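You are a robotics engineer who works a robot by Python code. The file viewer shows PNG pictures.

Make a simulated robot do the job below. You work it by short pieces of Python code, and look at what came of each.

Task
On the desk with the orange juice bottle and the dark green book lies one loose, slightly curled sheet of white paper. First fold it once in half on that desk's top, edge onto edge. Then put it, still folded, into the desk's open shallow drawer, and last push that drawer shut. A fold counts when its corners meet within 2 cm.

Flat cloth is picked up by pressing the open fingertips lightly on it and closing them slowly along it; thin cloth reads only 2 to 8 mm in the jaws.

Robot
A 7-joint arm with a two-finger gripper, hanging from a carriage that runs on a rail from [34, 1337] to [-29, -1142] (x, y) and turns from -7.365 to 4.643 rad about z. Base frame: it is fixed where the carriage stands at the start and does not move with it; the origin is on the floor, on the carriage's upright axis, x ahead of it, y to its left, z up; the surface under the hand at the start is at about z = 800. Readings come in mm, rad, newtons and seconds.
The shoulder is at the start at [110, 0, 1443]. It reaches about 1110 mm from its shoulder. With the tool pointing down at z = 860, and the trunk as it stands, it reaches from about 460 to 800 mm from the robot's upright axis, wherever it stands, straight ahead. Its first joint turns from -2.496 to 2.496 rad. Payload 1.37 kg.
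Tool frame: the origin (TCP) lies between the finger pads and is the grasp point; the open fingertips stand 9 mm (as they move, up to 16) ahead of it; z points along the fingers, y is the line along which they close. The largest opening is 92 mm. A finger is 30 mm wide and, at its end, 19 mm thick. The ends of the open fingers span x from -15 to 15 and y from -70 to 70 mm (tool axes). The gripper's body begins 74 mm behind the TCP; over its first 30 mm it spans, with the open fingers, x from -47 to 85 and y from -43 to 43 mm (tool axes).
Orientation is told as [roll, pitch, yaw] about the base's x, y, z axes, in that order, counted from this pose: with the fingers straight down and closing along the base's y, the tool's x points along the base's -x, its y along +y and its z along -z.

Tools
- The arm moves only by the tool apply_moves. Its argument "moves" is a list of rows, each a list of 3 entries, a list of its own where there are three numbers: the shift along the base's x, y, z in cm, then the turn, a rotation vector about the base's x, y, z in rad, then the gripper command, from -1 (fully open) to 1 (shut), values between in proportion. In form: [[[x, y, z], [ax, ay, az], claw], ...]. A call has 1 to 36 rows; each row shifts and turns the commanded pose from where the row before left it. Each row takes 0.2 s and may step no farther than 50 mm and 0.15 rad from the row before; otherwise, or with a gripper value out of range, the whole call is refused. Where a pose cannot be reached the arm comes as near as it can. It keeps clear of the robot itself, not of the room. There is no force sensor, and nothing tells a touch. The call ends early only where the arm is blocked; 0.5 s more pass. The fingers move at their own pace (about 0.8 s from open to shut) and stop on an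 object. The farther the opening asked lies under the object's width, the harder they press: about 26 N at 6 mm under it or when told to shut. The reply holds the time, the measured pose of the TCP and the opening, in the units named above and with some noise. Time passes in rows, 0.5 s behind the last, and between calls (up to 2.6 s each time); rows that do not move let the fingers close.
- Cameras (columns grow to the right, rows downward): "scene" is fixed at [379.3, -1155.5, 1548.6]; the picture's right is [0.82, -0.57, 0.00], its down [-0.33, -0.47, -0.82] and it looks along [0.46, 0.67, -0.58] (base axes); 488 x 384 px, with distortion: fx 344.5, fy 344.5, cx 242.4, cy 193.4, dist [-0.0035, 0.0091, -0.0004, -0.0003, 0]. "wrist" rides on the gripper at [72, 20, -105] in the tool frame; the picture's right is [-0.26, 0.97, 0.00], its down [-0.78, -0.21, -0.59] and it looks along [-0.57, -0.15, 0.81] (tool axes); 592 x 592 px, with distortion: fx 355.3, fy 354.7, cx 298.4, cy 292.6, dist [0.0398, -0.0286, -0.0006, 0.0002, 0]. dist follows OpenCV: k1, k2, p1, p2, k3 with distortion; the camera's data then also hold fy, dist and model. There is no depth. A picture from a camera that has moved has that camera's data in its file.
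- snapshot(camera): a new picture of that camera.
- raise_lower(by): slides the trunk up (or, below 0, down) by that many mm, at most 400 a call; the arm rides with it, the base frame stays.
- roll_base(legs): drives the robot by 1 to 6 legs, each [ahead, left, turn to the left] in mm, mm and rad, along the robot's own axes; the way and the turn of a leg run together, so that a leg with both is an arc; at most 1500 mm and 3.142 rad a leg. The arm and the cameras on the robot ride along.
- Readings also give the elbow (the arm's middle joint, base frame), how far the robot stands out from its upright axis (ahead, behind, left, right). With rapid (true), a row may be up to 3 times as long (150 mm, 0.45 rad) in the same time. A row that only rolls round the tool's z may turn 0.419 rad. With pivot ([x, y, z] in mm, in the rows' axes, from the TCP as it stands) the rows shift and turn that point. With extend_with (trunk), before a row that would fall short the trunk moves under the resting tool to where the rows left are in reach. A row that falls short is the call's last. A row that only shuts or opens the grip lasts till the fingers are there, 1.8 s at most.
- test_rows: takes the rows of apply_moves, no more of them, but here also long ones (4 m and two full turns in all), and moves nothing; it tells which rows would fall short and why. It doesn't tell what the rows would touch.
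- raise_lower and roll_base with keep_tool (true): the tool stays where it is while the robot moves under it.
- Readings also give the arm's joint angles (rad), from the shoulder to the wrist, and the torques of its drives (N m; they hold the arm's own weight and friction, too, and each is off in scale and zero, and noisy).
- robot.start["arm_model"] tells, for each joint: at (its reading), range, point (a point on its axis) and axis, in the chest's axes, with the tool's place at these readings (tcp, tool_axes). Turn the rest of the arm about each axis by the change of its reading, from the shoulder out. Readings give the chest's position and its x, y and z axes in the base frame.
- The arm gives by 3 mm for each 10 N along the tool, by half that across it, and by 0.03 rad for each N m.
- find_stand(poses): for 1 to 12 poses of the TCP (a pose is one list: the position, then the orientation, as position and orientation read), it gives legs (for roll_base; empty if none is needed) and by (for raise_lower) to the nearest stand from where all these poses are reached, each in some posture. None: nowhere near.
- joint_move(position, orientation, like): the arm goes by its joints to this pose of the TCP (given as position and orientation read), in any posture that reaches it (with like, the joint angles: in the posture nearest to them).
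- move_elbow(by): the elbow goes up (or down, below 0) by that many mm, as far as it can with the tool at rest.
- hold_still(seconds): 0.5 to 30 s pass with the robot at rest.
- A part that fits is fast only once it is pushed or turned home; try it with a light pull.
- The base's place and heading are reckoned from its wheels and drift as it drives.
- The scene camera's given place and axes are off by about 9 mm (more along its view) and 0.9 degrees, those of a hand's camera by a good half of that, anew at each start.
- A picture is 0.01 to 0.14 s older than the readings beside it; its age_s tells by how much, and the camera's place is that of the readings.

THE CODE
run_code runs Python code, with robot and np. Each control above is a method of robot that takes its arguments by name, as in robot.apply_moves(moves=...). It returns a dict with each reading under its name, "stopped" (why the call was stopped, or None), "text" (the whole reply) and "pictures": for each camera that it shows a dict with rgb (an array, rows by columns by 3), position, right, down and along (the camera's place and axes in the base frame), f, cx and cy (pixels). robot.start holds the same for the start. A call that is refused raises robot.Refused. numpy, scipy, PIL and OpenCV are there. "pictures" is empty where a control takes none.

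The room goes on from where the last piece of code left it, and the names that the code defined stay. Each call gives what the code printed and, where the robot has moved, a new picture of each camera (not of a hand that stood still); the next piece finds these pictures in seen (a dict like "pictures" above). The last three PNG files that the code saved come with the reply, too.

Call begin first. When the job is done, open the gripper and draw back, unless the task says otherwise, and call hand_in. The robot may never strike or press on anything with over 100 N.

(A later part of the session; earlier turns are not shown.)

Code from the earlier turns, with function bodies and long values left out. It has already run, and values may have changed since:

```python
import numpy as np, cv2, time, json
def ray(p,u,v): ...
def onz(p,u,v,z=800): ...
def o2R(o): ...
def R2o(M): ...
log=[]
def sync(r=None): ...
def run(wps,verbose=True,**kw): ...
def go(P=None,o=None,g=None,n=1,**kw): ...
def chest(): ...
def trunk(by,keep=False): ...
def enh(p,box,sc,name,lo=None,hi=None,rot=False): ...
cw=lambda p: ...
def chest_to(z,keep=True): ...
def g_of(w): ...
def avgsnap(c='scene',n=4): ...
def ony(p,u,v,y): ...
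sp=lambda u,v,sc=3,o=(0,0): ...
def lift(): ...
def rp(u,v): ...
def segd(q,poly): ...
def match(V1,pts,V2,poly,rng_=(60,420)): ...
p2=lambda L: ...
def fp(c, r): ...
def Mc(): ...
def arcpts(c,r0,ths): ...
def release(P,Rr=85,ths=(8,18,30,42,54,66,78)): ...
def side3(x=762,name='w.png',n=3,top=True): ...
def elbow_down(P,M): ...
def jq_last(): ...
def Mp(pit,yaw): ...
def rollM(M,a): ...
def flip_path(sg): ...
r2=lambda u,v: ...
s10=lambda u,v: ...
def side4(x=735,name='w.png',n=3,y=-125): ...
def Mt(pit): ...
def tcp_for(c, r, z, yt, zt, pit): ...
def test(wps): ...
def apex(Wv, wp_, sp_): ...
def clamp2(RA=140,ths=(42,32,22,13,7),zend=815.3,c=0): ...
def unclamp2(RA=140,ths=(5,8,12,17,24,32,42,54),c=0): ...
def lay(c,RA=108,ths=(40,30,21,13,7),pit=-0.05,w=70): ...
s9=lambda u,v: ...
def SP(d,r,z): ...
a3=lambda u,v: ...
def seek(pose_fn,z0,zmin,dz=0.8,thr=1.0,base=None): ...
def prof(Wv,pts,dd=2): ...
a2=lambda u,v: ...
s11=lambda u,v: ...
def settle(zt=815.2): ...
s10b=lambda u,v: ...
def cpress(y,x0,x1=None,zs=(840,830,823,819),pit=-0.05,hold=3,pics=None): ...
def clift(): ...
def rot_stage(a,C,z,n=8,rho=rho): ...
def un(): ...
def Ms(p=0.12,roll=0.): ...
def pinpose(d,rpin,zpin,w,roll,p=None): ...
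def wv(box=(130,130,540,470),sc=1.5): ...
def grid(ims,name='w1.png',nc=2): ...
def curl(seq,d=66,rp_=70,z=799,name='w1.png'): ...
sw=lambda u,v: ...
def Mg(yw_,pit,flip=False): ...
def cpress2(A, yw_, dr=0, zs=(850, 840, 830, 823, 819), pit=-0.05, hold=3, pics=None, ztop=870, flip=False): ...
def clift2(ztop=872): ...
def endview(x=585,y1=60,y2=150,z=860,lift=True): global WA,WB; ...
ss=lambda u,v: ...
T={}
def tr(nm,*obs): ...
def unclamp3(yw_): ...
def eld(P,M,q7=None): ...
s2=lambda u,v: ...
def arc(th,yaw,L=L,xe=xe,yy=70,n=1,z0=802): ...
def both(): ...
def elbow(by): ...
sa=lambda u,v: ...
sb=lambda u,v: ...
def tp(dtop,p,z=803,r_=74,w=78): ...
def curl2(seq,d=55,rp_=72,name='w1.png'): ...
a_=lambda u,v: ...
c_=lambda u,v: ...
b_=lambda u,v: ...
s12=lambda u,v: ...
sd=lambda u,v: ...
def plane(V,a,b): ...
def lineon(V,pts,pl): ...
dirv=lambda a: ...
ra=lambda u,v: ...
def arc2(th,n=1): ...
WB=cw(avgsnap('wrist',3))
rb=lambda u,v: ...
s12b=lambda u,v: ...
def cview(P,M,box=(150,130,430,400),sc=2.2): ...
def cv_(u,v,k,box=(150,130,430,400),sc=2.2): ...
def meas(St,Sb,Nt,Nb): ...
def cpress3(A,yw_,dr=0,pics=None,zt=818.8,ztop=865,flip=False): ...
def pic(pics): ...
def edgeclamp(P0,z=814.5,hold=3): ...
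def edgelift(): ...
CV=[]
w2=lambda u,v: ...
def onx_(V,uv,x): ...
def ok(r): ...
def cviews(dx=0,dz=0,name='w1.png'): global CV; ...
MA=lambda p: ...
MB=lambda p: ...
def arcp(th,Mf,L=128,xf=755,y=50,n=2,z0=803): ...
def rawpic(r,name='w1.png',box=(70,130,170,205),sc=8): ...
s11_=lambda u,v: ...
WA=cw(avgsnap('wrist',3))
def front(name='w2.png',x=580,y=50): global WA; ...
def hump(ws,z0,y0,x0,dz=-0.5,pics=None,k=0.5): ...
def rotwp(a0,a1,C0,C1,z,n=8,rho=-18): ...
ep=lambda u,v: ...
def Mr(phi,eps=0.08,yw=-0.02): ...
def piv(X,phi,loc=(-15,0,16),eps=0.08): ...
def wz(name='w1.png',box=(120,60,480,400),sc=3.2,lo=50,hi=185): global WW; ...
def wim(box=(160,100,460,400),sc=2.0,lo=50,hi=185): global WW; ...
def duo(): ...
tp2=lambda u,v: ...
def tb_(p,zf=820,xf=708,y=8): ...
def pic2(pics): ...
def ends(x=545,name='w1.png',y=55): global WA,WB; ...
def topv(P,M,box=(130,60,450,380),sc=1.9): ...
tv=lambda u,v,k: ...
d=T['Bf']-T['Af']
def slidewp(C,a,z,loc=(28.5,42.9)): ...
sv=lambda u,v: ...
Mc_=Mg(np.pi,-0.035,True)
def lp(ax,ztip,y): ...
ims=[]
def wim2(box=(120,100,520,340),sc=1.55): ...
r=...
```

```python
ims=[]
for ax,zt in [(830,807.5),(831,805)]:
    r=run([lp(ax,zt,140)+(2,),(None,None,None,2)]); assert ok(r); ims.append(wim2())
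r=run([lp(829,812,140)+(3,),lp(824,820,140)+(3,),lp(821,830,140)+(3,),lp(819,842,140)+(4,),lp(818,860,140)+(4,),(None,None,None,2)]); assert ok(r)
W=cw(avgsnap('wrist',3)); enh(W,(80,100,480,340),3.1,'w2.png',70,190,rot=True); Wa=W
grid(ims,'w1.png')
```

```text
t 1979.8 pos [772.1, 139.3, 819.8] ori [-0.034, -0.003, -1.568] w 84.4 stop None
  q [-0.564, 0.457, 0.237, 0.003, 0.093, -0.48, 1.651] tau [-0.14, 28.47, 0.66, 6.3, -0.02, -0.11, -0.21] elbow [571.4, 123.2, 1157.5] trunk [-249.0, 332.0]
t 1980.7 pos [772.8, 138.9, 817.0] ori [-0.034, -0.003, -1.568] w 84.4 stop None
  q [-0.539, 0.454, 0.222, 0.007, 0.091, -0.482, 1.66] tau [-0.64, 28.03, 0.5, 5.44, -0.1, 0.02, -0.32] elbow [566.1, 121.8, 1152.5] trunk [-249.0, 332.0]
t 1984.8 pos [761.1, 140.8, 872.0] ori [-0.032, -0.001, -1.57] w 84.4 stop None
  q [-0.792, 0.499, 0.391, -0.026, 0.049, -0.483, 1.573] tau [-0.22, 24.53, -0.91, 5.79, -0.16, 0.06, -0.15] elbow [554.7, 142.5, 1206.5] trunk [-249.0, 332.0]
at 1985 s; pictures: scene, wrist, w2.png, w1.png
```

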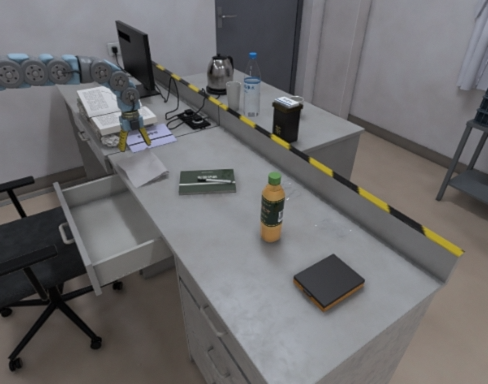

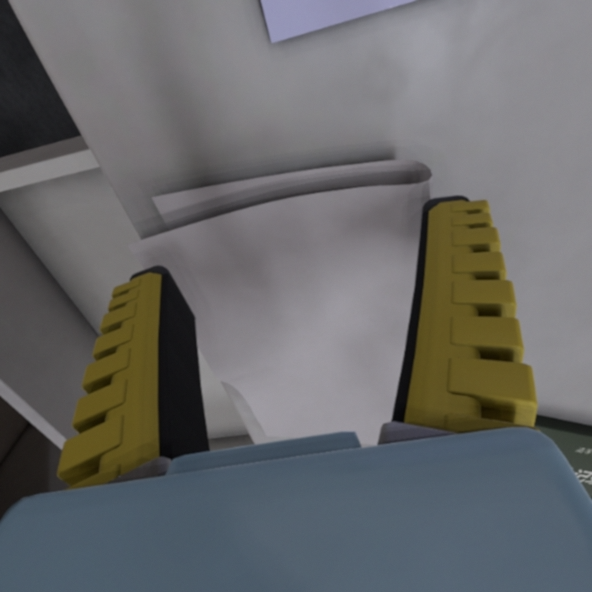

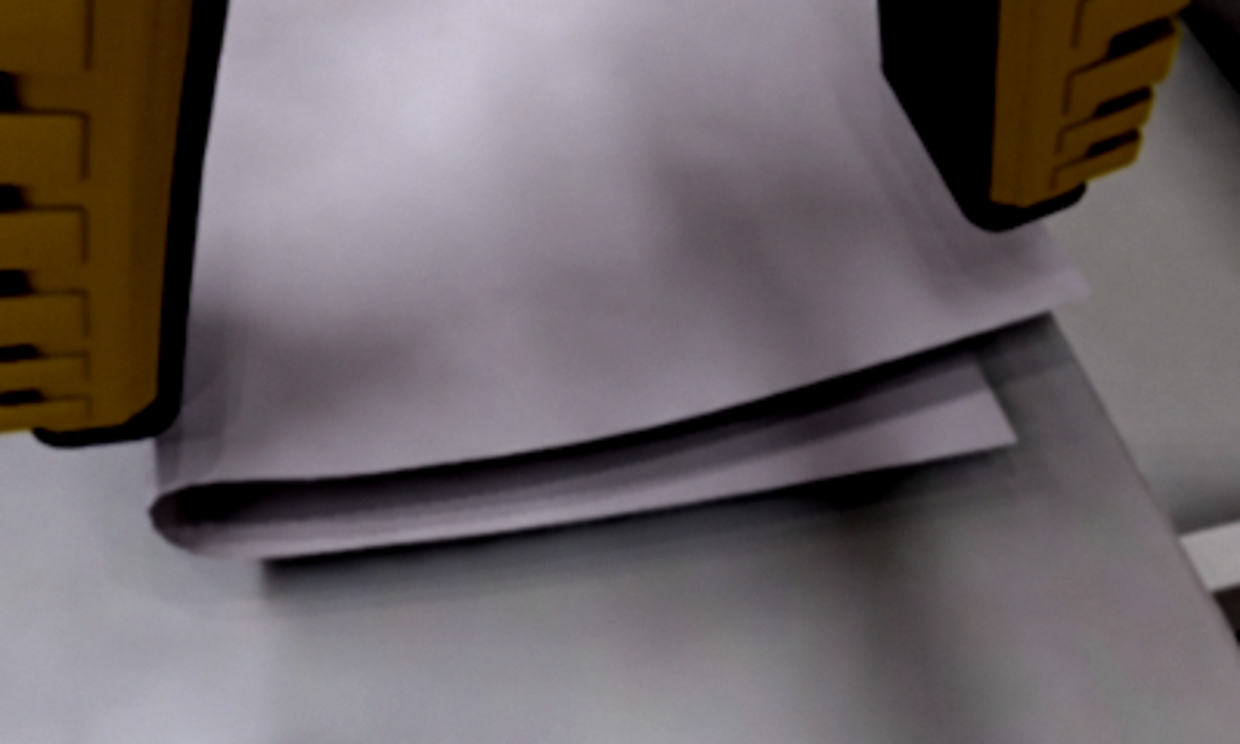

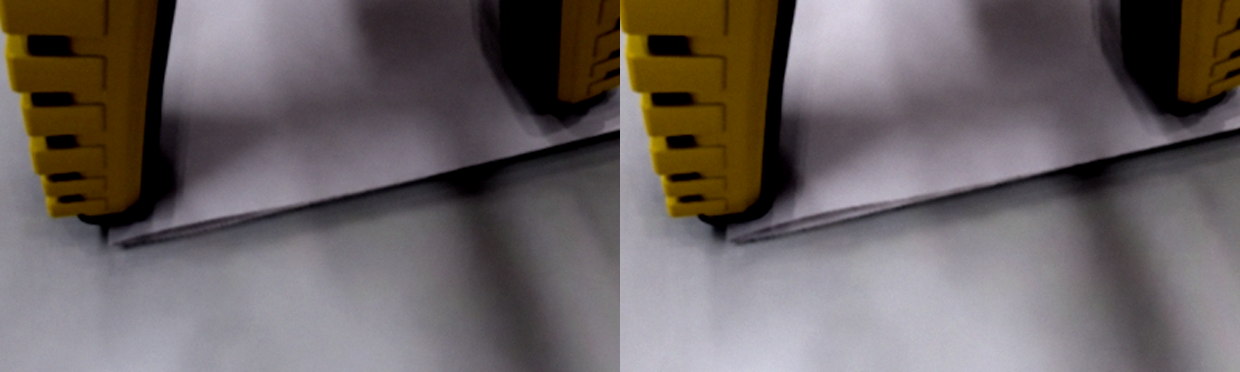

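```python
r=go([740,140,900],MB(-0.2),g=-1,n=4,verbose=False); assert ok(r)
chest_to(1390)
r=go([690,140,895],MB(-0.5),n=6,verbose=False); assert ok(r)
Wb=cw(avgsnap('wrist',3)); enh(Wb,(80,100,480,340),3.1,'w1.png',70,190,rot=True)
fv=lambda u,v: sp(1239-u,743-v,3.1,(80,100))
print(log[-1]['elbow'],log[-1]['joint angles'])
```

```text
!! time: 1986.0
position: [743.0, 141.6, 897.1]
orientation: [0.17, -0.005, -1.565]
width: 91.7
joint angles: [-1.065, 0.653, 0.637, -0.166, -0.436, -0.298, 1.6]
joint torques: [-0.64, 17.13, -8.89, 5.77, -0.03, 0.4, -0.2]
elbow: [515.2, 136.7, 1279.8]
out of reach, approached as far as the arm can: row 4 (row 4: joint 2, 3 at its end (1 is at the shoulder); short by 5.0 mm and 0.035 rad)
joints allow a turn about the tool's z of: [1.396, -4.538]
trunk travel left (down, up): [-255.0, 326.0]
robot x, y, heading: [4.7, -3.4, -0.001]
stands out: [812.0, 140.0, 256.0, 120.0]
chest position: [-0.2, 0.4, 1337.6]
chest axes: [[1.0, 0.0002, -0.0003], [-0.0002, 1.0, 0.0], [0.0003, 0.0, 1.0]]
Traceback (most recent call last):
  File "code346", line 1, in <module>
    r=go([740,140,900],MB(-0.2),g=-1,n=4,verbose=False); assert ok(r)
                                                                ~~^^^
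AssertionError
at 1986 s; pictures: scene, wrist
```

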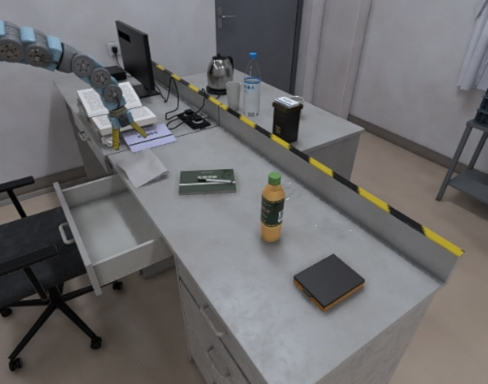

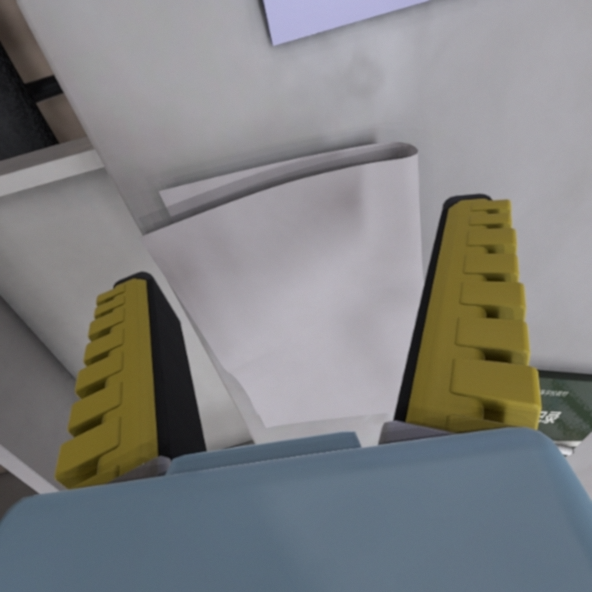

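```python
r=trunk(130); assert ok(r)
r=eld([685,70,1035],Mp(-0.3,0)); assert ok(r)
r=go([640,50,960],Mp(-0.45,0),n=6); assert ok(r)
chest_to(1430)
r=go([605,30,915],Mp(-0.5,0),n=6); assert ok(r)
cviews(-10,0); front()
```

```text
t 1988.1 pos [743.5, 140.9, 1025.6] ori [0.167, 0.0, -1.565] w 91.7 stop None
  q [-1.056, 0.654, 0.635, -0.169, -0.442, -0.298, 1.602] tau [-0.77, 16.27, -9.28, 4.85, -0.15, 0.16, -0.22] elbow [514.0, 133.7, 1410.1] trunk [-385.0, 196.0]
[-0.5   0.15  0.58  0.44  1.07 -0.62  0.63]
t 1994.6 pos [684.7, 68.9, 1035.1] ori [-0.001, -0.3, -0.004] w 91.7 stop None
  q [-0.883, 0.588, 0.639, -0.295, -0.382, -0.061, -0.044] tau [-0.92, 16.73, -4.91, 4.0, -0.17, 0.5, -0.07] elbow [508.4, 70.4, 1477.2] trunk [-550.0, 31.0]
!! time: 1994.9
position: [684.6, 69.0, 1034.8]
orientation: [0.0, -0.303, -0.003]
width: 91.7
joint angles: [-0.887, 0.588, 0.639, -0.295, -0.386, -0.059, -0.038]
joint torques: [-0.43, 16.71, -4.4, 4.74, -0.2, 0.4, -0.16]
elbow: [509.3, 71.6, 1478.5]
out of reach, approached as far as the arm can: row 1 (row 1: joint 3, 4 at its end (1 is at the shoulder); short by 15.0 mm and 0.017 rad)
joints allow a turn about the tool's z of: [0.0, 0.0]
trunk travel left (down, up): [-550.0, 31.0]
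robot x, y, heading: [4.7, -3.5, -0.001]
stands out: [704.0, 140.0, 224.0, 120.0]
chest position: [0.1, 1.1, 1634.0]
chest axes: [[1.0, 0.0, -0.0001], [0.0, 1.0, 0.0], [0.0001, 0.0, 1.0]]
Traceback (most recent call last):
  File "code347", line 3, in <module>
    r=go([640,50,960],Mp(-0.45,0),n=6); assert ok(r)
                                               ~~^^^
AssertionError
at 1995 s; pictures: scene, wrist
```

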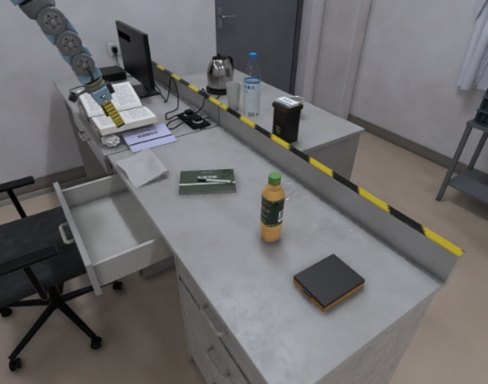

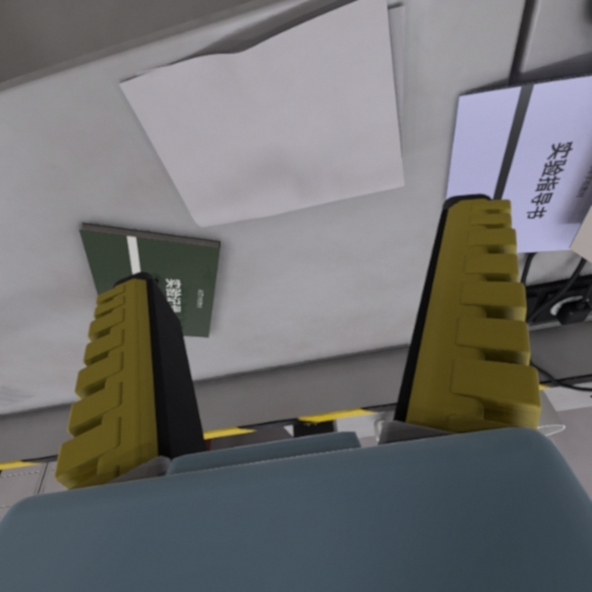

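```python
r=eld([690,70,1060],Mp(-0.35,0))
print(chest())
```

```text
[-0.56  0.1   0.43  0.38  0.69 -0.51  0.51]
t 2001.6 pos [690.6, 71.2, 1060.0] ori [-0.006, -0.349, -0.001] w 91.7 stop None
  q [-0.745, 0.08, 0.641, 0.365, 1.045, -0.499, 0.621] tau [-1.24, 16.74, 13.45, -8.55, -0.8, -0.08, -0.15] elbow [414.5, -55.3, 1298.1] trunk [-500.0, 81.0]
[  -0.2   -0.2 1583.6]
at 2002 s; pictures: scene, wrist
```

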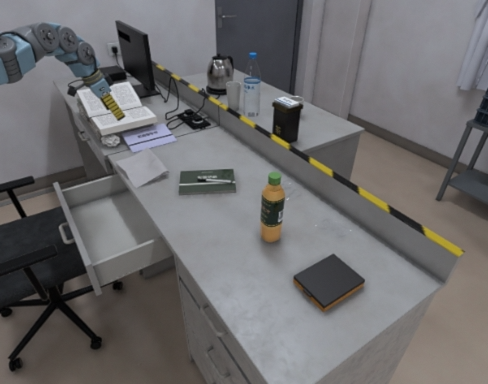

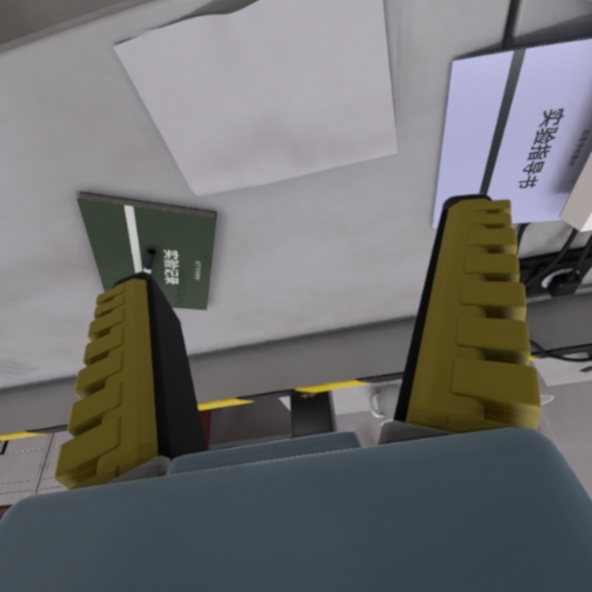

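```python
r=go([640,50,1060],Mp(-0.5,0),n=5); assert ok(r)
r=trunk(1430-chest()[2]); assert ok(r); sync(r)
r=go([605,30,910],Mp(-0.5,0),n=5); assert ok(r)
cviews(-10,0); front()
```

```text
t 2003.0 pos [640.2, 48.5, 1059.9] ori [0.0, -0.5, -0.001] w 91.7 stop None
  q [-0.38, 0.035, 0.586, 0.513, 0.897, -0.499, 0.801] tau [-0.62, 15.79, 5.98, 4.58, -0.74, 0.48, -0.27] elbow [354.6, -107.3, 1266.1] trunk [-492.0, 89.0]
t 2005.2 pos [639.7, 49.8, 916.8] ori [-0.002, -0.498, 0.001] w 91.7 stop None
  q [-0.379, 0.035, 0.585, 0.513, 0.892, -0.501, 0.798] tau [-0.8, 17.48, 5.72, 3.16, -0.86, 0.43, -0.12] elbow [350.8, -107.8, 1122.1] trunk [-347.0, 234.0]
t 2006.7 pos [603.2, 29.1, 908.2] ori [-0.002, -0.498, 0.0] w 91.7 stop None
  q [-0.19, 0.014, 0.51, 0.565, 0.798, -0.531, 0.745] tau [-1.08, 14.64, 2.59, 4.45, -0.61, 0.59, -0.2] elbow [314.8, -123.8, 1095.8] trunk [-347.0, 234.0]
at 2015 s; pictures: scene, wrist, w1.png, w2.png
```

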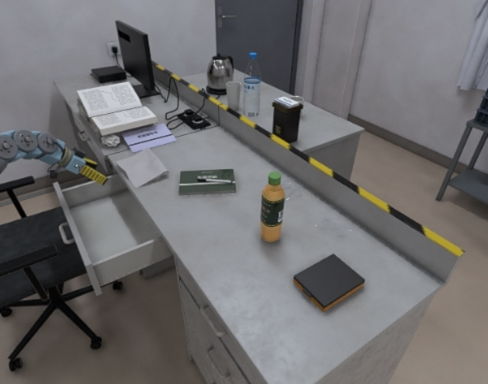

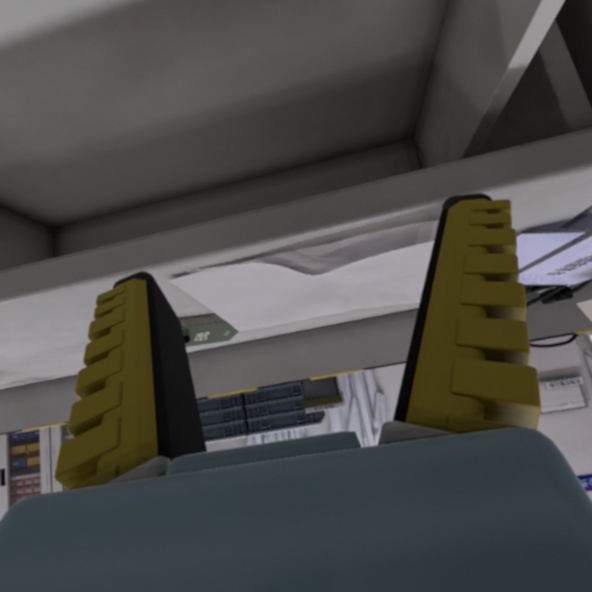

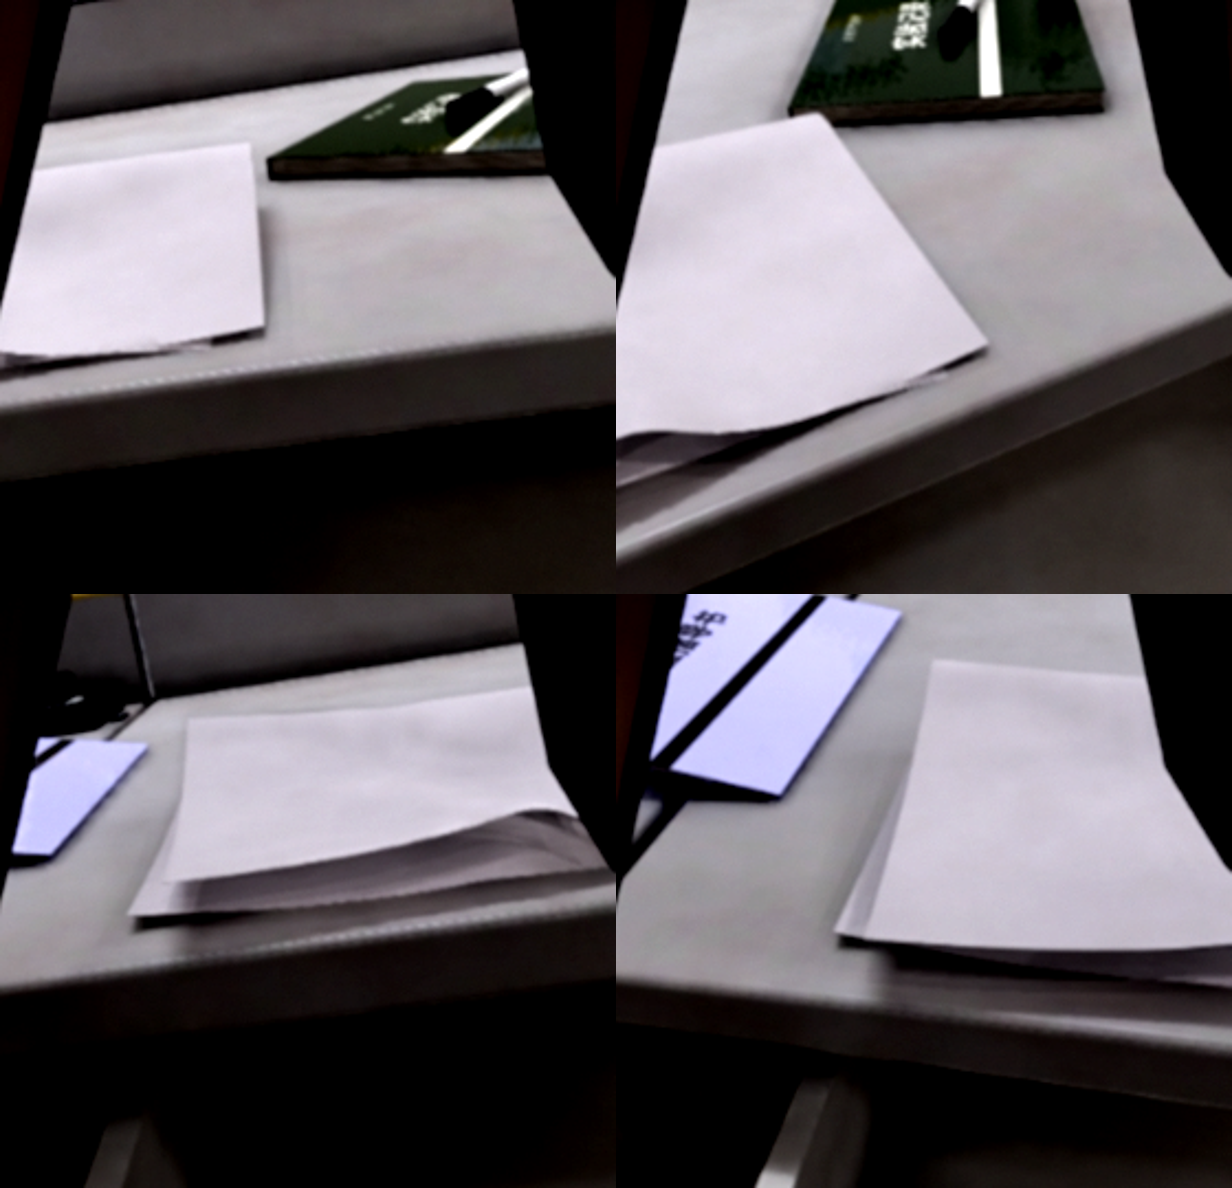

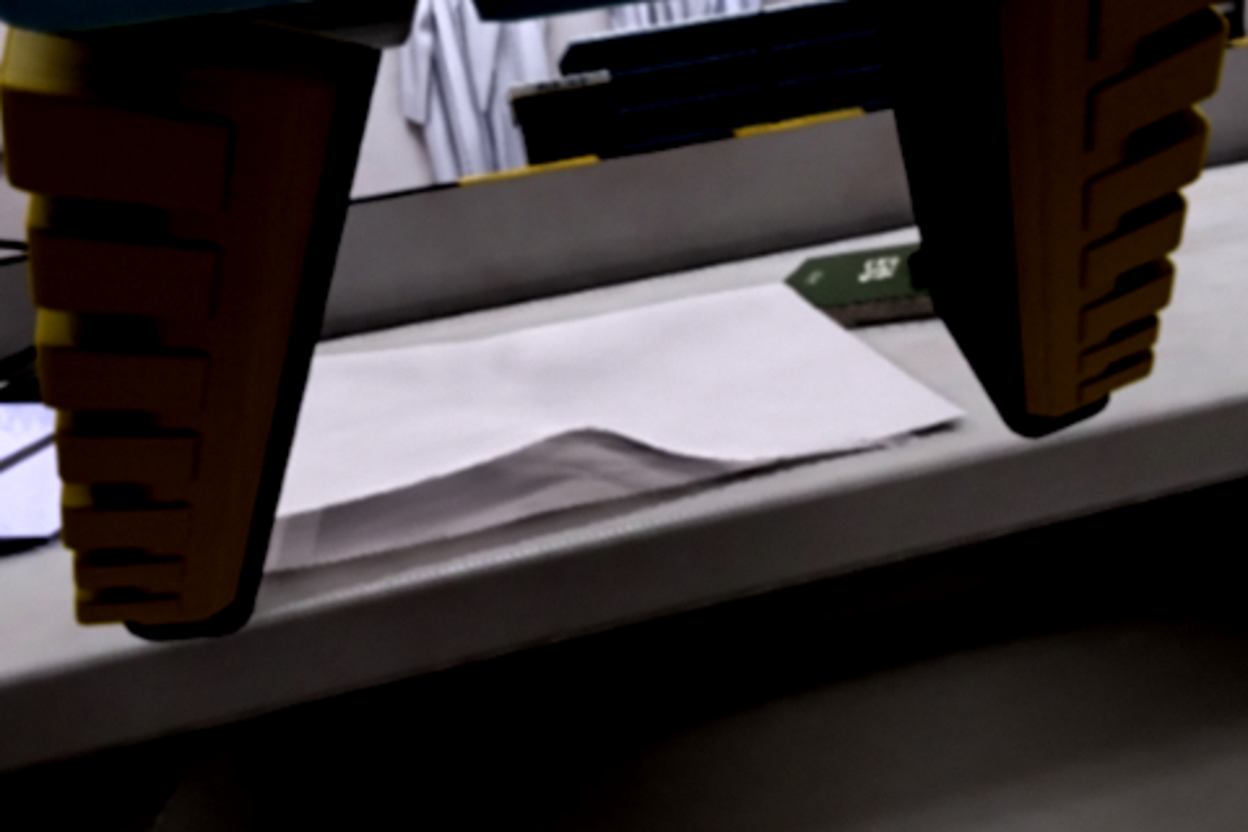

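```python
meas(((265,326),(988,346)),((212,343),(947,375)),((163,882),(860,938)),((130,915),(836,931)))
tr('Nt2',(Wa,*fv(1090,297)),(CV[2],*cv_(163,882,2)),(CV[3],*cv_(860,938,3)))
tr('Nb2',(Wa,*fv(1017,439)),(CV[2],*cv_(130,915,2)),(CV[3],*cv_(836,931,3)))
d=T['Nt2']-T['Nb2']; print(d.round(1),np.linalg.norm(d))
print('B',[ony(Wa,*fv(*p),149).round(0)[[0,2]].tolist() for p in [(150,515),(190,485),(300,478),(450,462),(600,437),(750,402),(900,358),(1090,297)]])
print('A',[ony(Wa,*fv(*p),y).round(0)[[0,2]].tolist() for p,y in [((165,535),151),((215,557),152),((300,556),153),((450,537),155),((600,516),157),((800,483),160),((1017,439),163)]])
```

```text
St [675.5 -55.2 802.1] [1.0, 1.0]
Sb [673.2 -39.9 800.2] [1.3, 1.3]
Nt [663.5 148.7 822. ] [0.5, 0.5]
Nb [681.1 163.3 807.2] [1.1, 1.1]
S [  2.3 -15.3   1.9] 15.6
N [-17.6 -14.6  14.8] 27.3
Traceback (most recent call last):
  File "code350", line 2, in <module>
    tr('Nt2',(Wa,*fv(1090,297)),(CV[2],*cv_(163,882,2)),(CV[3],*cv_(860,938,3)))
                  ^^
NameError: name 'fv' is not defined
at 2015 s; pictures: none, as the robot has not moved
```

```python
loc=(-35,38); a0=np.pi/2-0.02; a1=np.pi-0.025
def Cpath(f): return np.array([745,52])+np.array([-63,-5])*max(0,(f-0.3)/0.7)
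r=go([620,40,915],Mp(-0.45,0),n=5,verbose=False)
r=go([690,20,900],Mp(-0.2,0),n=6); assert ok(r)
chest_to(1405)
r=run([slidewp(Cpath(0),a0,860,loc)[:3]+(5,)]); assert ok(r)
assert test([slidewp(Cpath(f),a0+(a1-a0)*f,812,loc) for f in np.linspace(0,1,7)])
zz=814.
r=run([slidewp(Cpath(0),a0,z,loc)[:3]+(n,) for z,n in [(830,3),(818,3),(zz,2)]]+[(None,None,None,1)]); assert ok(r)
zz-=np.clip(r['position'][2]-812.2,-2,3)
r=run([slidewp(Cpath(0),a0,zz,loc)[:3]+(1,),(None,None,None,1)]); assert ok(r)
ims=[wim((0,60,592,420),1.0,60,185)]
for f in (0.1,0.2,0.3):
    r=run([slidewp(Cpath(f),a0+(a1-a0)*f,zz,loc)[:3]+(3,)],verbose=False); assert ok(r)
    print(f,r['position'],r['joint torques'][1],zz); zz-=0.6*np.clip(r['position'][2]-812.2,-2,1)
    ims.append(wim((0,60,592,420),1.0,60,185))
grid(ims,'w1.png')
```

```text
t 2018.5 pos [689.2, 20.5, 899.8] ori [-0.001, -0.203, 0.003] w 91.7 stop None
  q [-0.337, 0.154, 0.356, 0.401, 0.649, -0.621, 0.33] tau [0.77, 25.73, 6.14, 4.34, -0.17, 0.58, -0.15] elbow [428.4, -53.5, 1105.3] trunk [-347.0, 234.0]
t 2019.6 pos [690.8, 20.7, 899.5] ori [0.0, -0.208, 0.002] w 91.7 stop None
  q [-0.319, 0.161, 0.37, 0.417, 0.691, -0.646, 0.358] tau [-0.64, 20.98, 6.31, 5.8, -0.26, 0.27, -0.12] elbow [433.1, -59.9, 1091.8] trunk [-322.0, 259.0]
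t 2021.1 pos [706.8, 18.6, 859.8] ori [-0.002, -0.002, -0.018] w 91.7 stop None
  q [-0.487, 0.229, 0.377, 0.276, 0.588, -0.627, 0.171] tau [-0.42, 23.6, 7.24, 4.44, 0.03, 0.12, -0.16] elbow [478.7, -16.3, 1107.6] trunk [-322.0, 259.0]
every row is in reach
t 2023.0 pos [705.3, 18.0, 812.7] ori [-0.003, -0.002, -0.018] w 91.7 stop None
  q [-0.513, 0.232, 0.353, 0.229, 0.525, -0.574, 0.119] tau [0.4, 21.83, 7.84, 4.9, -0.13, -0.23, -0.16] elbow [480.3, -7.1, 1092.0] trunk [-322.0, 259.0]
t 2023.5 pos [705.4, 18.0, 812.7] ori [-0.003, -0.004, -0.018] w 91.7 stop None
  q [-0.513, 0.232, 0.353, 0.229, 0.525, -0.574, 0.119] tau [0.18, 21.8, 8.45, 5.44, -0.16, 0.04, -0.13] elbow [480.3, -7.1, 1092.0] trunk [-322.0, 259.0]
0.1 [713.3, 11.3, 813.0] 22.24 813.5
0.2 [718.2, 7.2, 814.0] 21.31 813.02
0.3 [726.3, 4.3, 813.5] 22.75 812.42
at 2027 s; pictures: scene, wrist, w1.png
```

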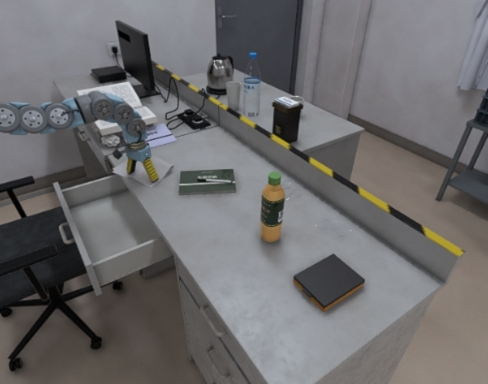

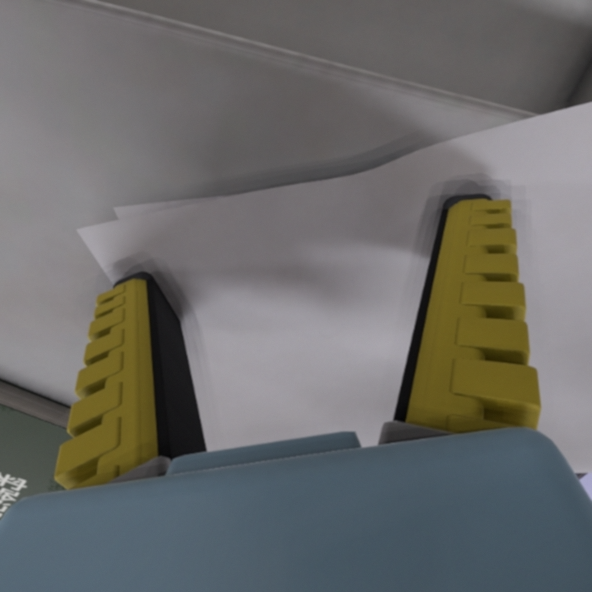

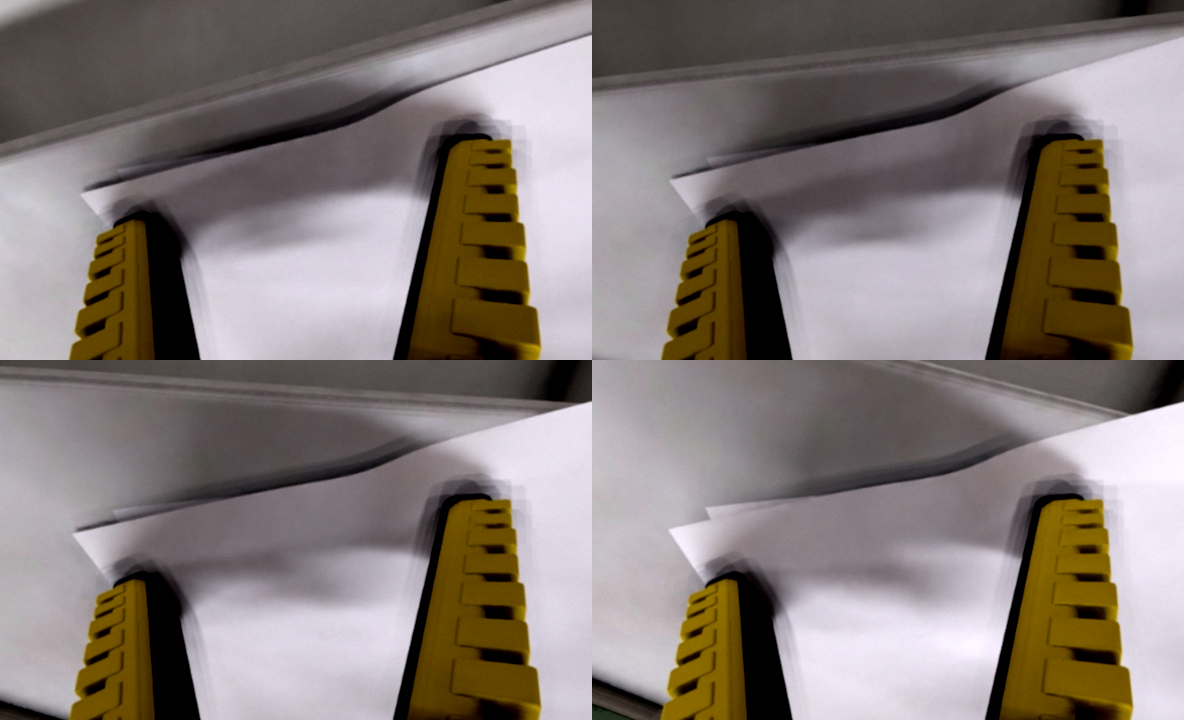

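```python
ims=[]
for f in (0.4,0.5,0.6,0.7,0.8,0.9,1.0):
    r=run([slidewp(Cpath(f),a0+(a1-a0)*f,zz,loc)[:3]+(3,)],verbose=False); assert ok(r)
    print(f,r['position'],r['joint torques'][1],round(zz,1)); zz-=0.6*np.clip(r['position'][2]-812.8,-2,1)
    if f in (0.6,0.8): ims.append(wim((0,60,592,420),1.0,60,185))
ims.append(wim((0,60,592,420),1.0,60,185))
r=edgelift(); assert ok(r); ims.append(wim((0,60,592,420),1.0,60,185))
grid(ims,'w1.png')
```

```text
0.4 [725.4, 1.8, 810.9] 25.75 811.8
0.5 [724.1, -1.5, 812.7] 23.64 813.0
0.6 [724.0, -1.4, 812.7] 23.83 813.0
0.7 [722.9, -2.4, 813.1] 25.47 813.1
0.8 [722.1, 1.4, 811.7] 25.56 812.9
0.9 [719.9, 4.3, 812.9] 24.58 813.6
1.0 [718.1, 9.3, 812.3] 25.13 813.5
at 2040 s; pictures: scene, wrist, w1.png
```

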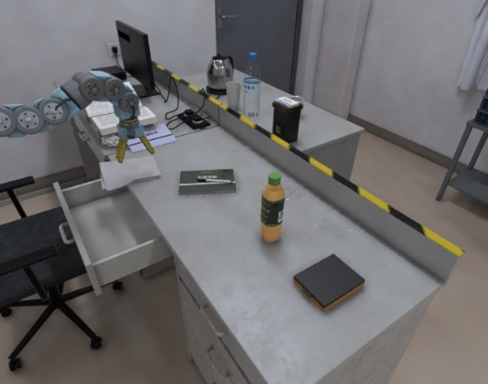

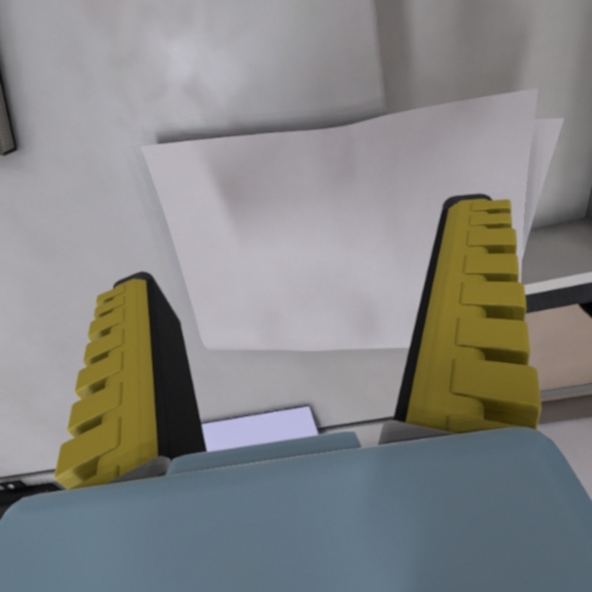

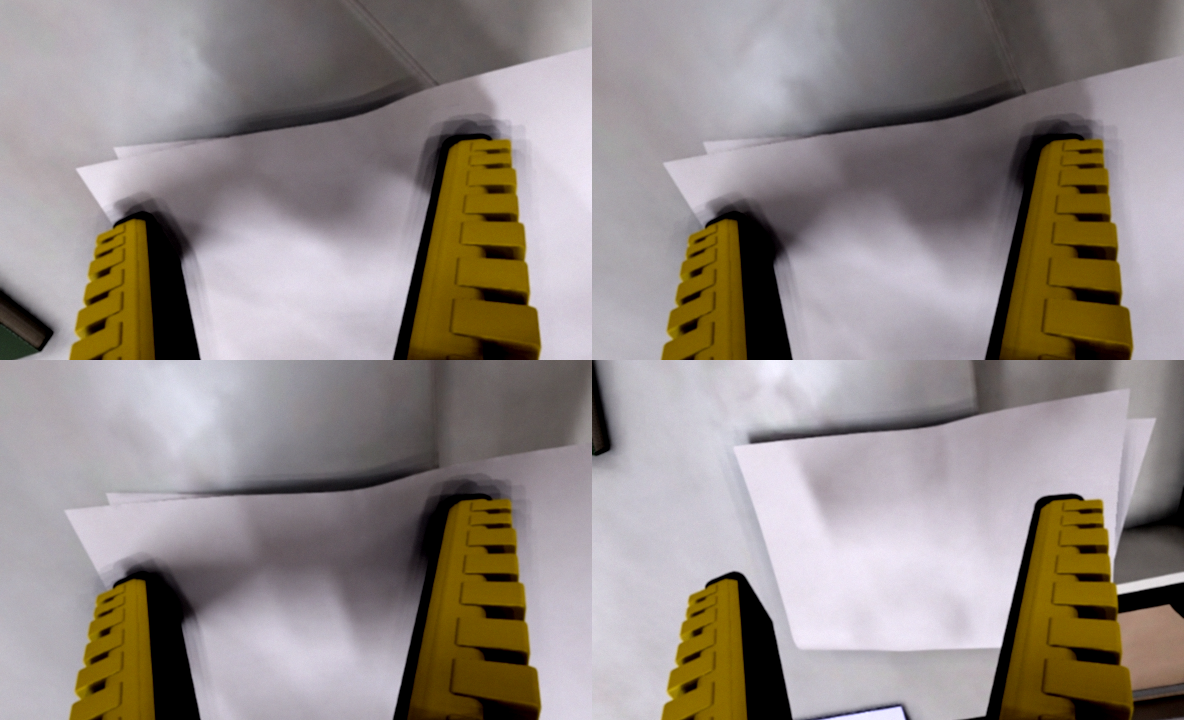

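```python
W=cw(seen['wrist'])
for nm,uv,z in [('Bnear',(141,146),815),('Bfar',(537,90),810),('Afar',(563,119),800),('foldnear',(205,347),830),('fold mid',(305,351),830),('fold3',(405,349),830),('edge',(383,110),800),('edge2',(376,10),800)]:
    print(nm,onz(W,*uv,z).round(0))
r=go([680,20,940],MA(-0.3),n=5,verbose=False); chest_to(1455)
r=go([545,55,915],Mp(-0.55,0),n=14); assert ok(r)
ends(480,y=65)
```

```text
Bnear [785. -39. 815.]
Bfar [591.  -7. 810.]
Afar [571.  15. 800.]
foldnear [807.  89. 830.]
fold mid [741. 112. 830.]
fold3 [674. 131. 830.]
edge [661. -17. 800.]
edge2 [658. -59. 800.]
t 2042.3 pos [680.4, 21.2, 939.0] ori [-0.298, -0.005, 1.573] w 91.7 stop None
  q [-0.291, 0.124, 0.375, 0.447, 0.696, -0.609, -1.159] tau [0.2, 21.03, 5.6, 4.54, -0.37, 0.53, -0.11] elbow [405.6, -72.7, 1124.9] trunk [-373.0, 208.0]
t 2045.6 pos [545.9, 56.0, 912.1] ori [-0.003, -0.552, -0.002] w 91.7 stop None
  q [-0.194, -0.065, 0.058, 0.621, -0.017, -0.585, 0.241] tau [-0.12, 12.14, -0.33, 7.83, -0.33, 0.83, -0.16] elbow [214.1, 0.6, 1030.0] trunk [-373.0, 208.0]
at 2049 s; pictures: scene, wrist, w1.png, w2.png
```

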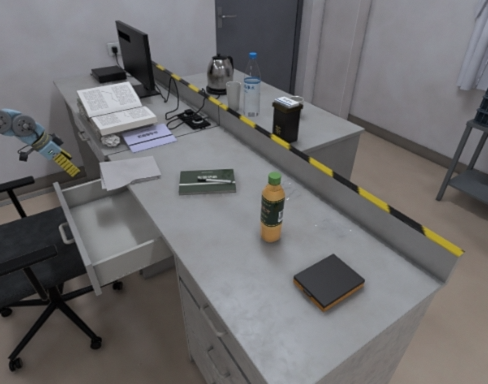

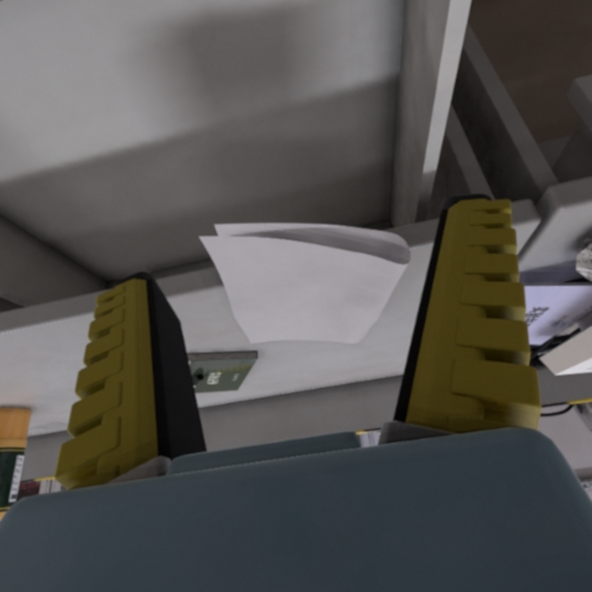

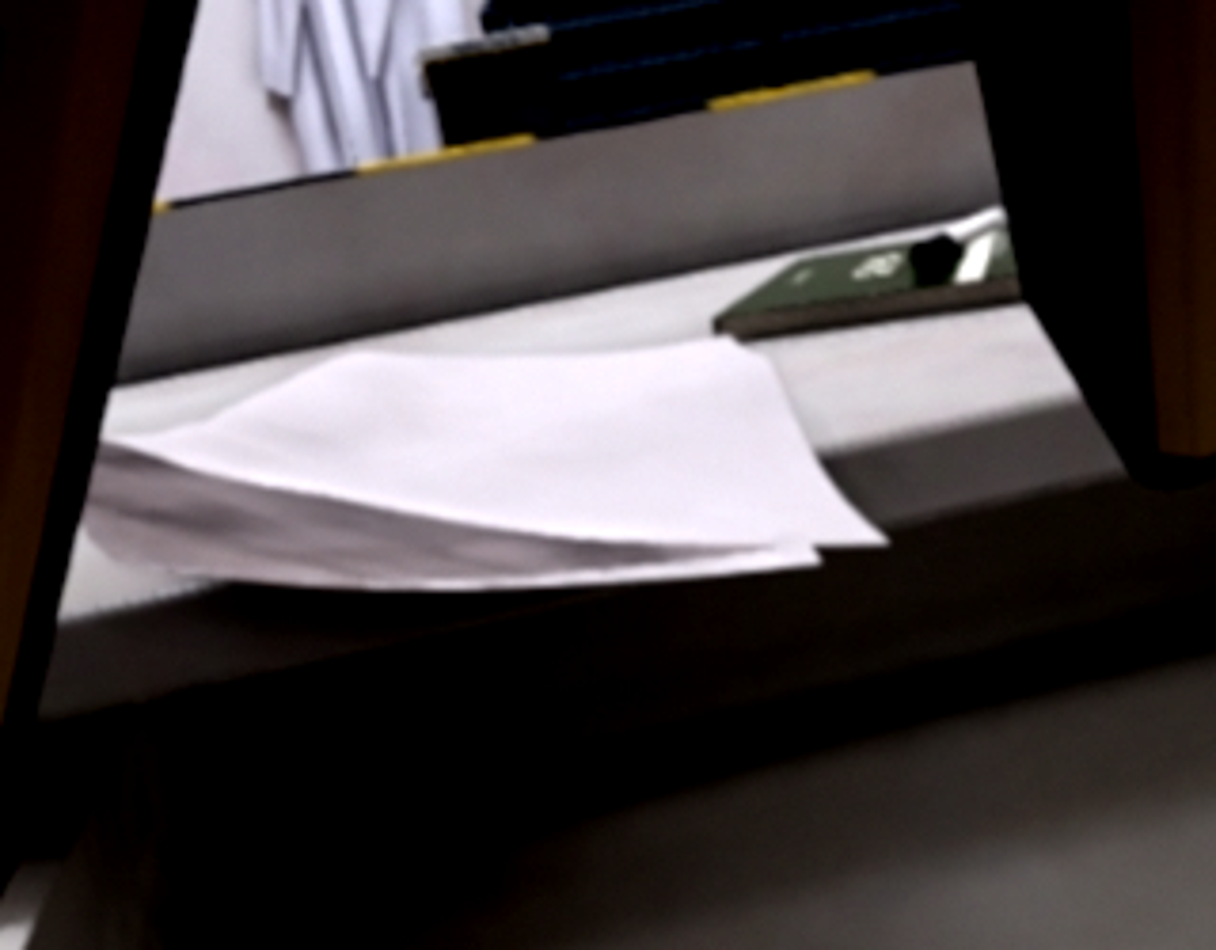

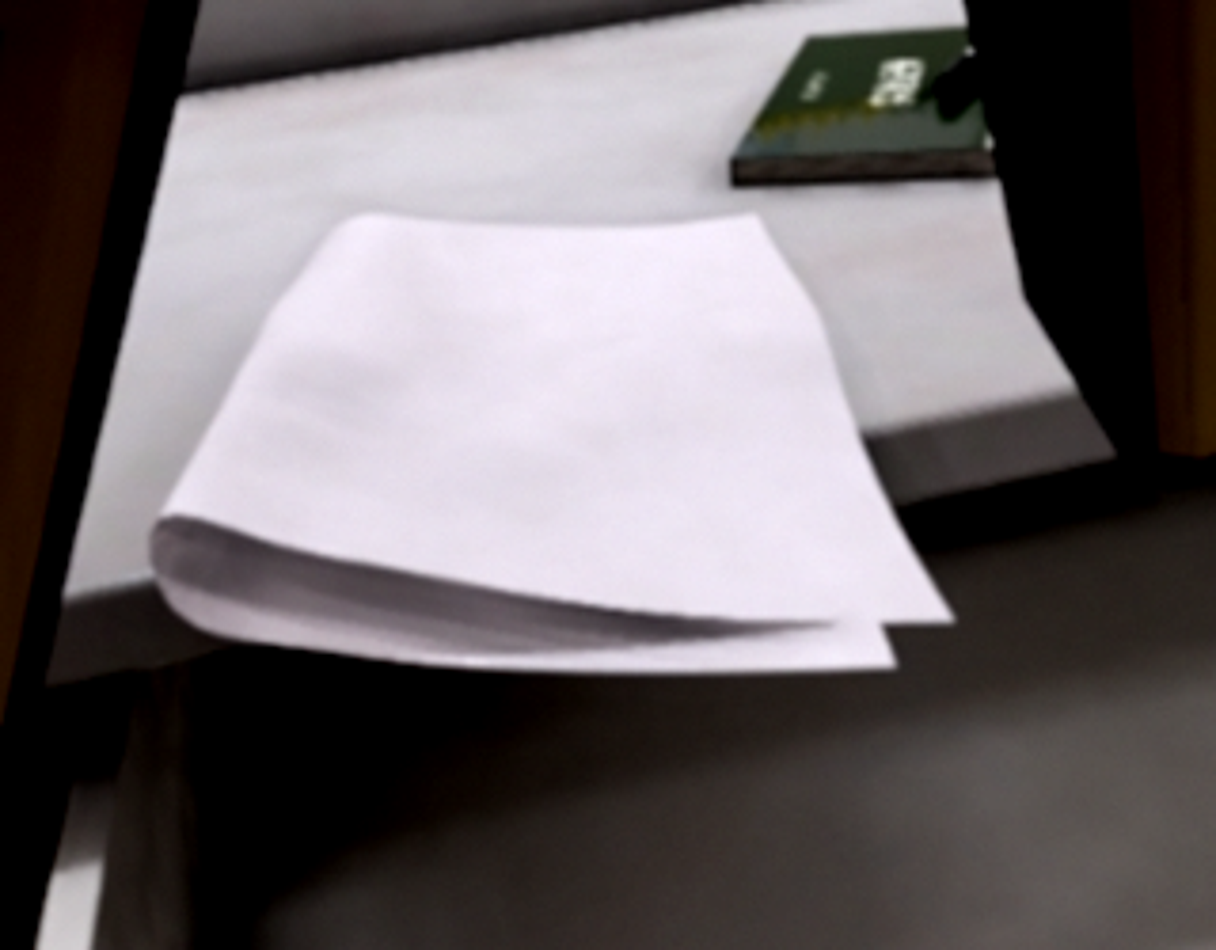

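```python
tr('Bf',(WA,*ep(889,544)),(WB,*ep(956,622))); tr('Af',(WA,*ep(820,563)),(WB,*ep(897,666)))
tr('top',(WA,*ep(108,441)),(WB,*ep(172,515))); tr('Bn',(WA,*ep(727,336)),(WB,*ep(755,214))); tr('ftn',(WA,*ep(360,351)),(WB,*ep(365,214)))
d=T['Bf']-T['Af']; print(d.round(1),np.linalg.norm(d))
def onvp(V,uv,P,Q):
    o,dd=ray(V,*uv); t=(Q-P)[:2]; n=np.array([-t[1],t[0],0]); X=o+dd*((P-o)@n)/(dd@n); return X
for nm,pts,Q in [('A',[(151,545),(165,590),(200,627),(260,643),(400,662),(600,672),(750,670),(897,666)],T['Af']),('B',[(172,515),(230,530),(300,552),(450,582),(600,607),(750,620),(956,622)],T['Bf'])]:
    print(nm,[(round(float(np.linalg.norm((onvp(WB,ep(*p),T['top'],Q)-T['top'])[:2])*np.sign((T['top']-onvp(WB,ep(*p),T['top'],Q))[1]))),round(float(onvp(WB,ep(*p),T['top'],Q)[2]))) for p in pts])
```

```text
Bf [583.4  -2.6 795.1] [0.6, 0.6]
Af [570.7  15.2 798.9] [0.5, 0.5]
top [607.7 132.9 840.9] [1.2, 1.2]
Bn [788.2 -37.1 811.3] [0.6, 0.6]
ftn [809.3  83.8 829.4] [1.0, 1.0]
[ 12.7 -17.8  -3.8] 22.218147834006295
A [(-7, 835), (-7, 825), (-2, 816), (8, 812), (34, 806), (71, 801), (98, 800), (124, 799)]
B [(-1, 841), (8, 836), (19, 830), (45, 819), (72, 809), (99, 802), (138, 795)]
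at 2049 s; pictures: none, as the robot has not moved
```

```python
def slw(C,a,z,loc,flip=False,n=3):
    p=np.array(C,float)+loc[0]*dirv(a)+loc[1]*dirv(a+np.pi/2)
    return ([p[0],p[1],z],o2R([0,0,a-np.pi/2-(np.pi if flip else 0)]),None,n)
def touch(C,a,loc,flip,zt=812.6):
    zz=814.
    r=run([slw(C,a,z,loc,flip,n) for z,n in [(850,4),(830,3),(818,3),(zz,2)]]+[(None,None,None,1)],verbose=False); assert ok(r)
    zz-=np.clip(r['position'][2]-zt,-2,3)
    r=run([slw(C,a,zz,loc,flip,1),(None,None,None,1)],verbose=False); assert ok(r); print('touch',r['position'],r['joint torques'][1])
    return zz
def slide(path,zz,loc,flip,ims=None,zt=812.6,every=3):
    for i,(C,a) in enumerate(path):
        r=run([slw(C,a,zz,loc,flip,3)],verbose=False); assert ok(r)
        print(i,r['position'],r['joint torques'][1],end=' | '); zz-=0.6*np.clip(r['position'][2]-zt,-2,1)
        if ims is not None and i%every==every-1: ims.append(wim((0,60,592,420),1.0,60,185))
    return zz
r=go([560,55,930],Mp(-0.55,0),n=5,verbose=False)
r=go([690,20,920],Mp(-0.25,-0.9),n=10); assert ok(r)
chest_to(1400)
loc=(-30,38); C0=np.array([694,51.]); a0=2.90; a1=1.5*np.pi-0.025
r=run([slw(C0,a0,880,loc,True,8)]); assert ok(r)
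path=[(C0+np.array([40,4])*f,a0) for f in (0.33,0.67,1)]+[(np.array([734,55])+np.array([-11,0])*f**2,a0+(a1-a0)*f) for f in np.linspace(0,1,13)[1:]]
assert test([slw(C,a,812,loc,True) for C,a in path])
zz=touch(C0,a0,loc,True); ims=[wim((0,60,592,420),1.0,60,185)]
zz=slide(path,zz,loc,True,ims); grid(ims,'w1.png')
```

```text
t 2052.9 pos [691.5, 22.4, 918.5] ori [-0.001, -0.256, -0.9] w 91.7 stop None
  q [-0.106, 0.178, -0.068, 0.4, -0.379, -0.663, 0.888] tau [0.32, 23.25, -2.83, 9.45, -0.51, -0.28, -0.12] elbow [435.1, 69.8, 1106.4] trunk [-373.0, 208.0]
t 2055.2 pos [691.6, 22.2, 918.5] ori [0.0, -0.255, -0.899] w 91.7 stop None
  q [0.0, 0.194, -0.222, 0.417, -0.695, -0.686, 0.724] tau [-0.44, 23.18, -4.01, 6.1, -0.37, 0.28, -0.12] elbow [440.3, 99.3, 1089.5] trunk [-317.0, 264.0]
t 2057.2 pos [716.2, 7.6, 879.4] ori [-0.001, -0.002, -1.816] w 91.7 stop None
  q [0.447, 0.246, -0.372, 0.258, -0.555, -0.627, 1.738] tau [-0.16, 22.89, -10.75, 5.0, -0.11, -0.2, -0.25] elbow [489.8, 27.3, 1128.3] trunk [-317.0, 264.0]
would fall short: row 7, 8, 9, 10, 11, 12 (row 7: the arm can't take that pose from this posture; short by 3.0 mm and 0.052 rad; another posture of the arm reaches the last pose; with extend_with the robot looks for a place from which the rows are in reach)
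Traceback (most recent call last):
  File "code355", line 22, in <module>
    assert test([slw(C,a,812,loc,True) for C,a in path])
           ~~~~^^^^^^^^^^^^^^^^^^^^^^^^^^^^^^^^^^^^^^^^^
AssertionError
at 2057 s; pictures: scene, wrist
```

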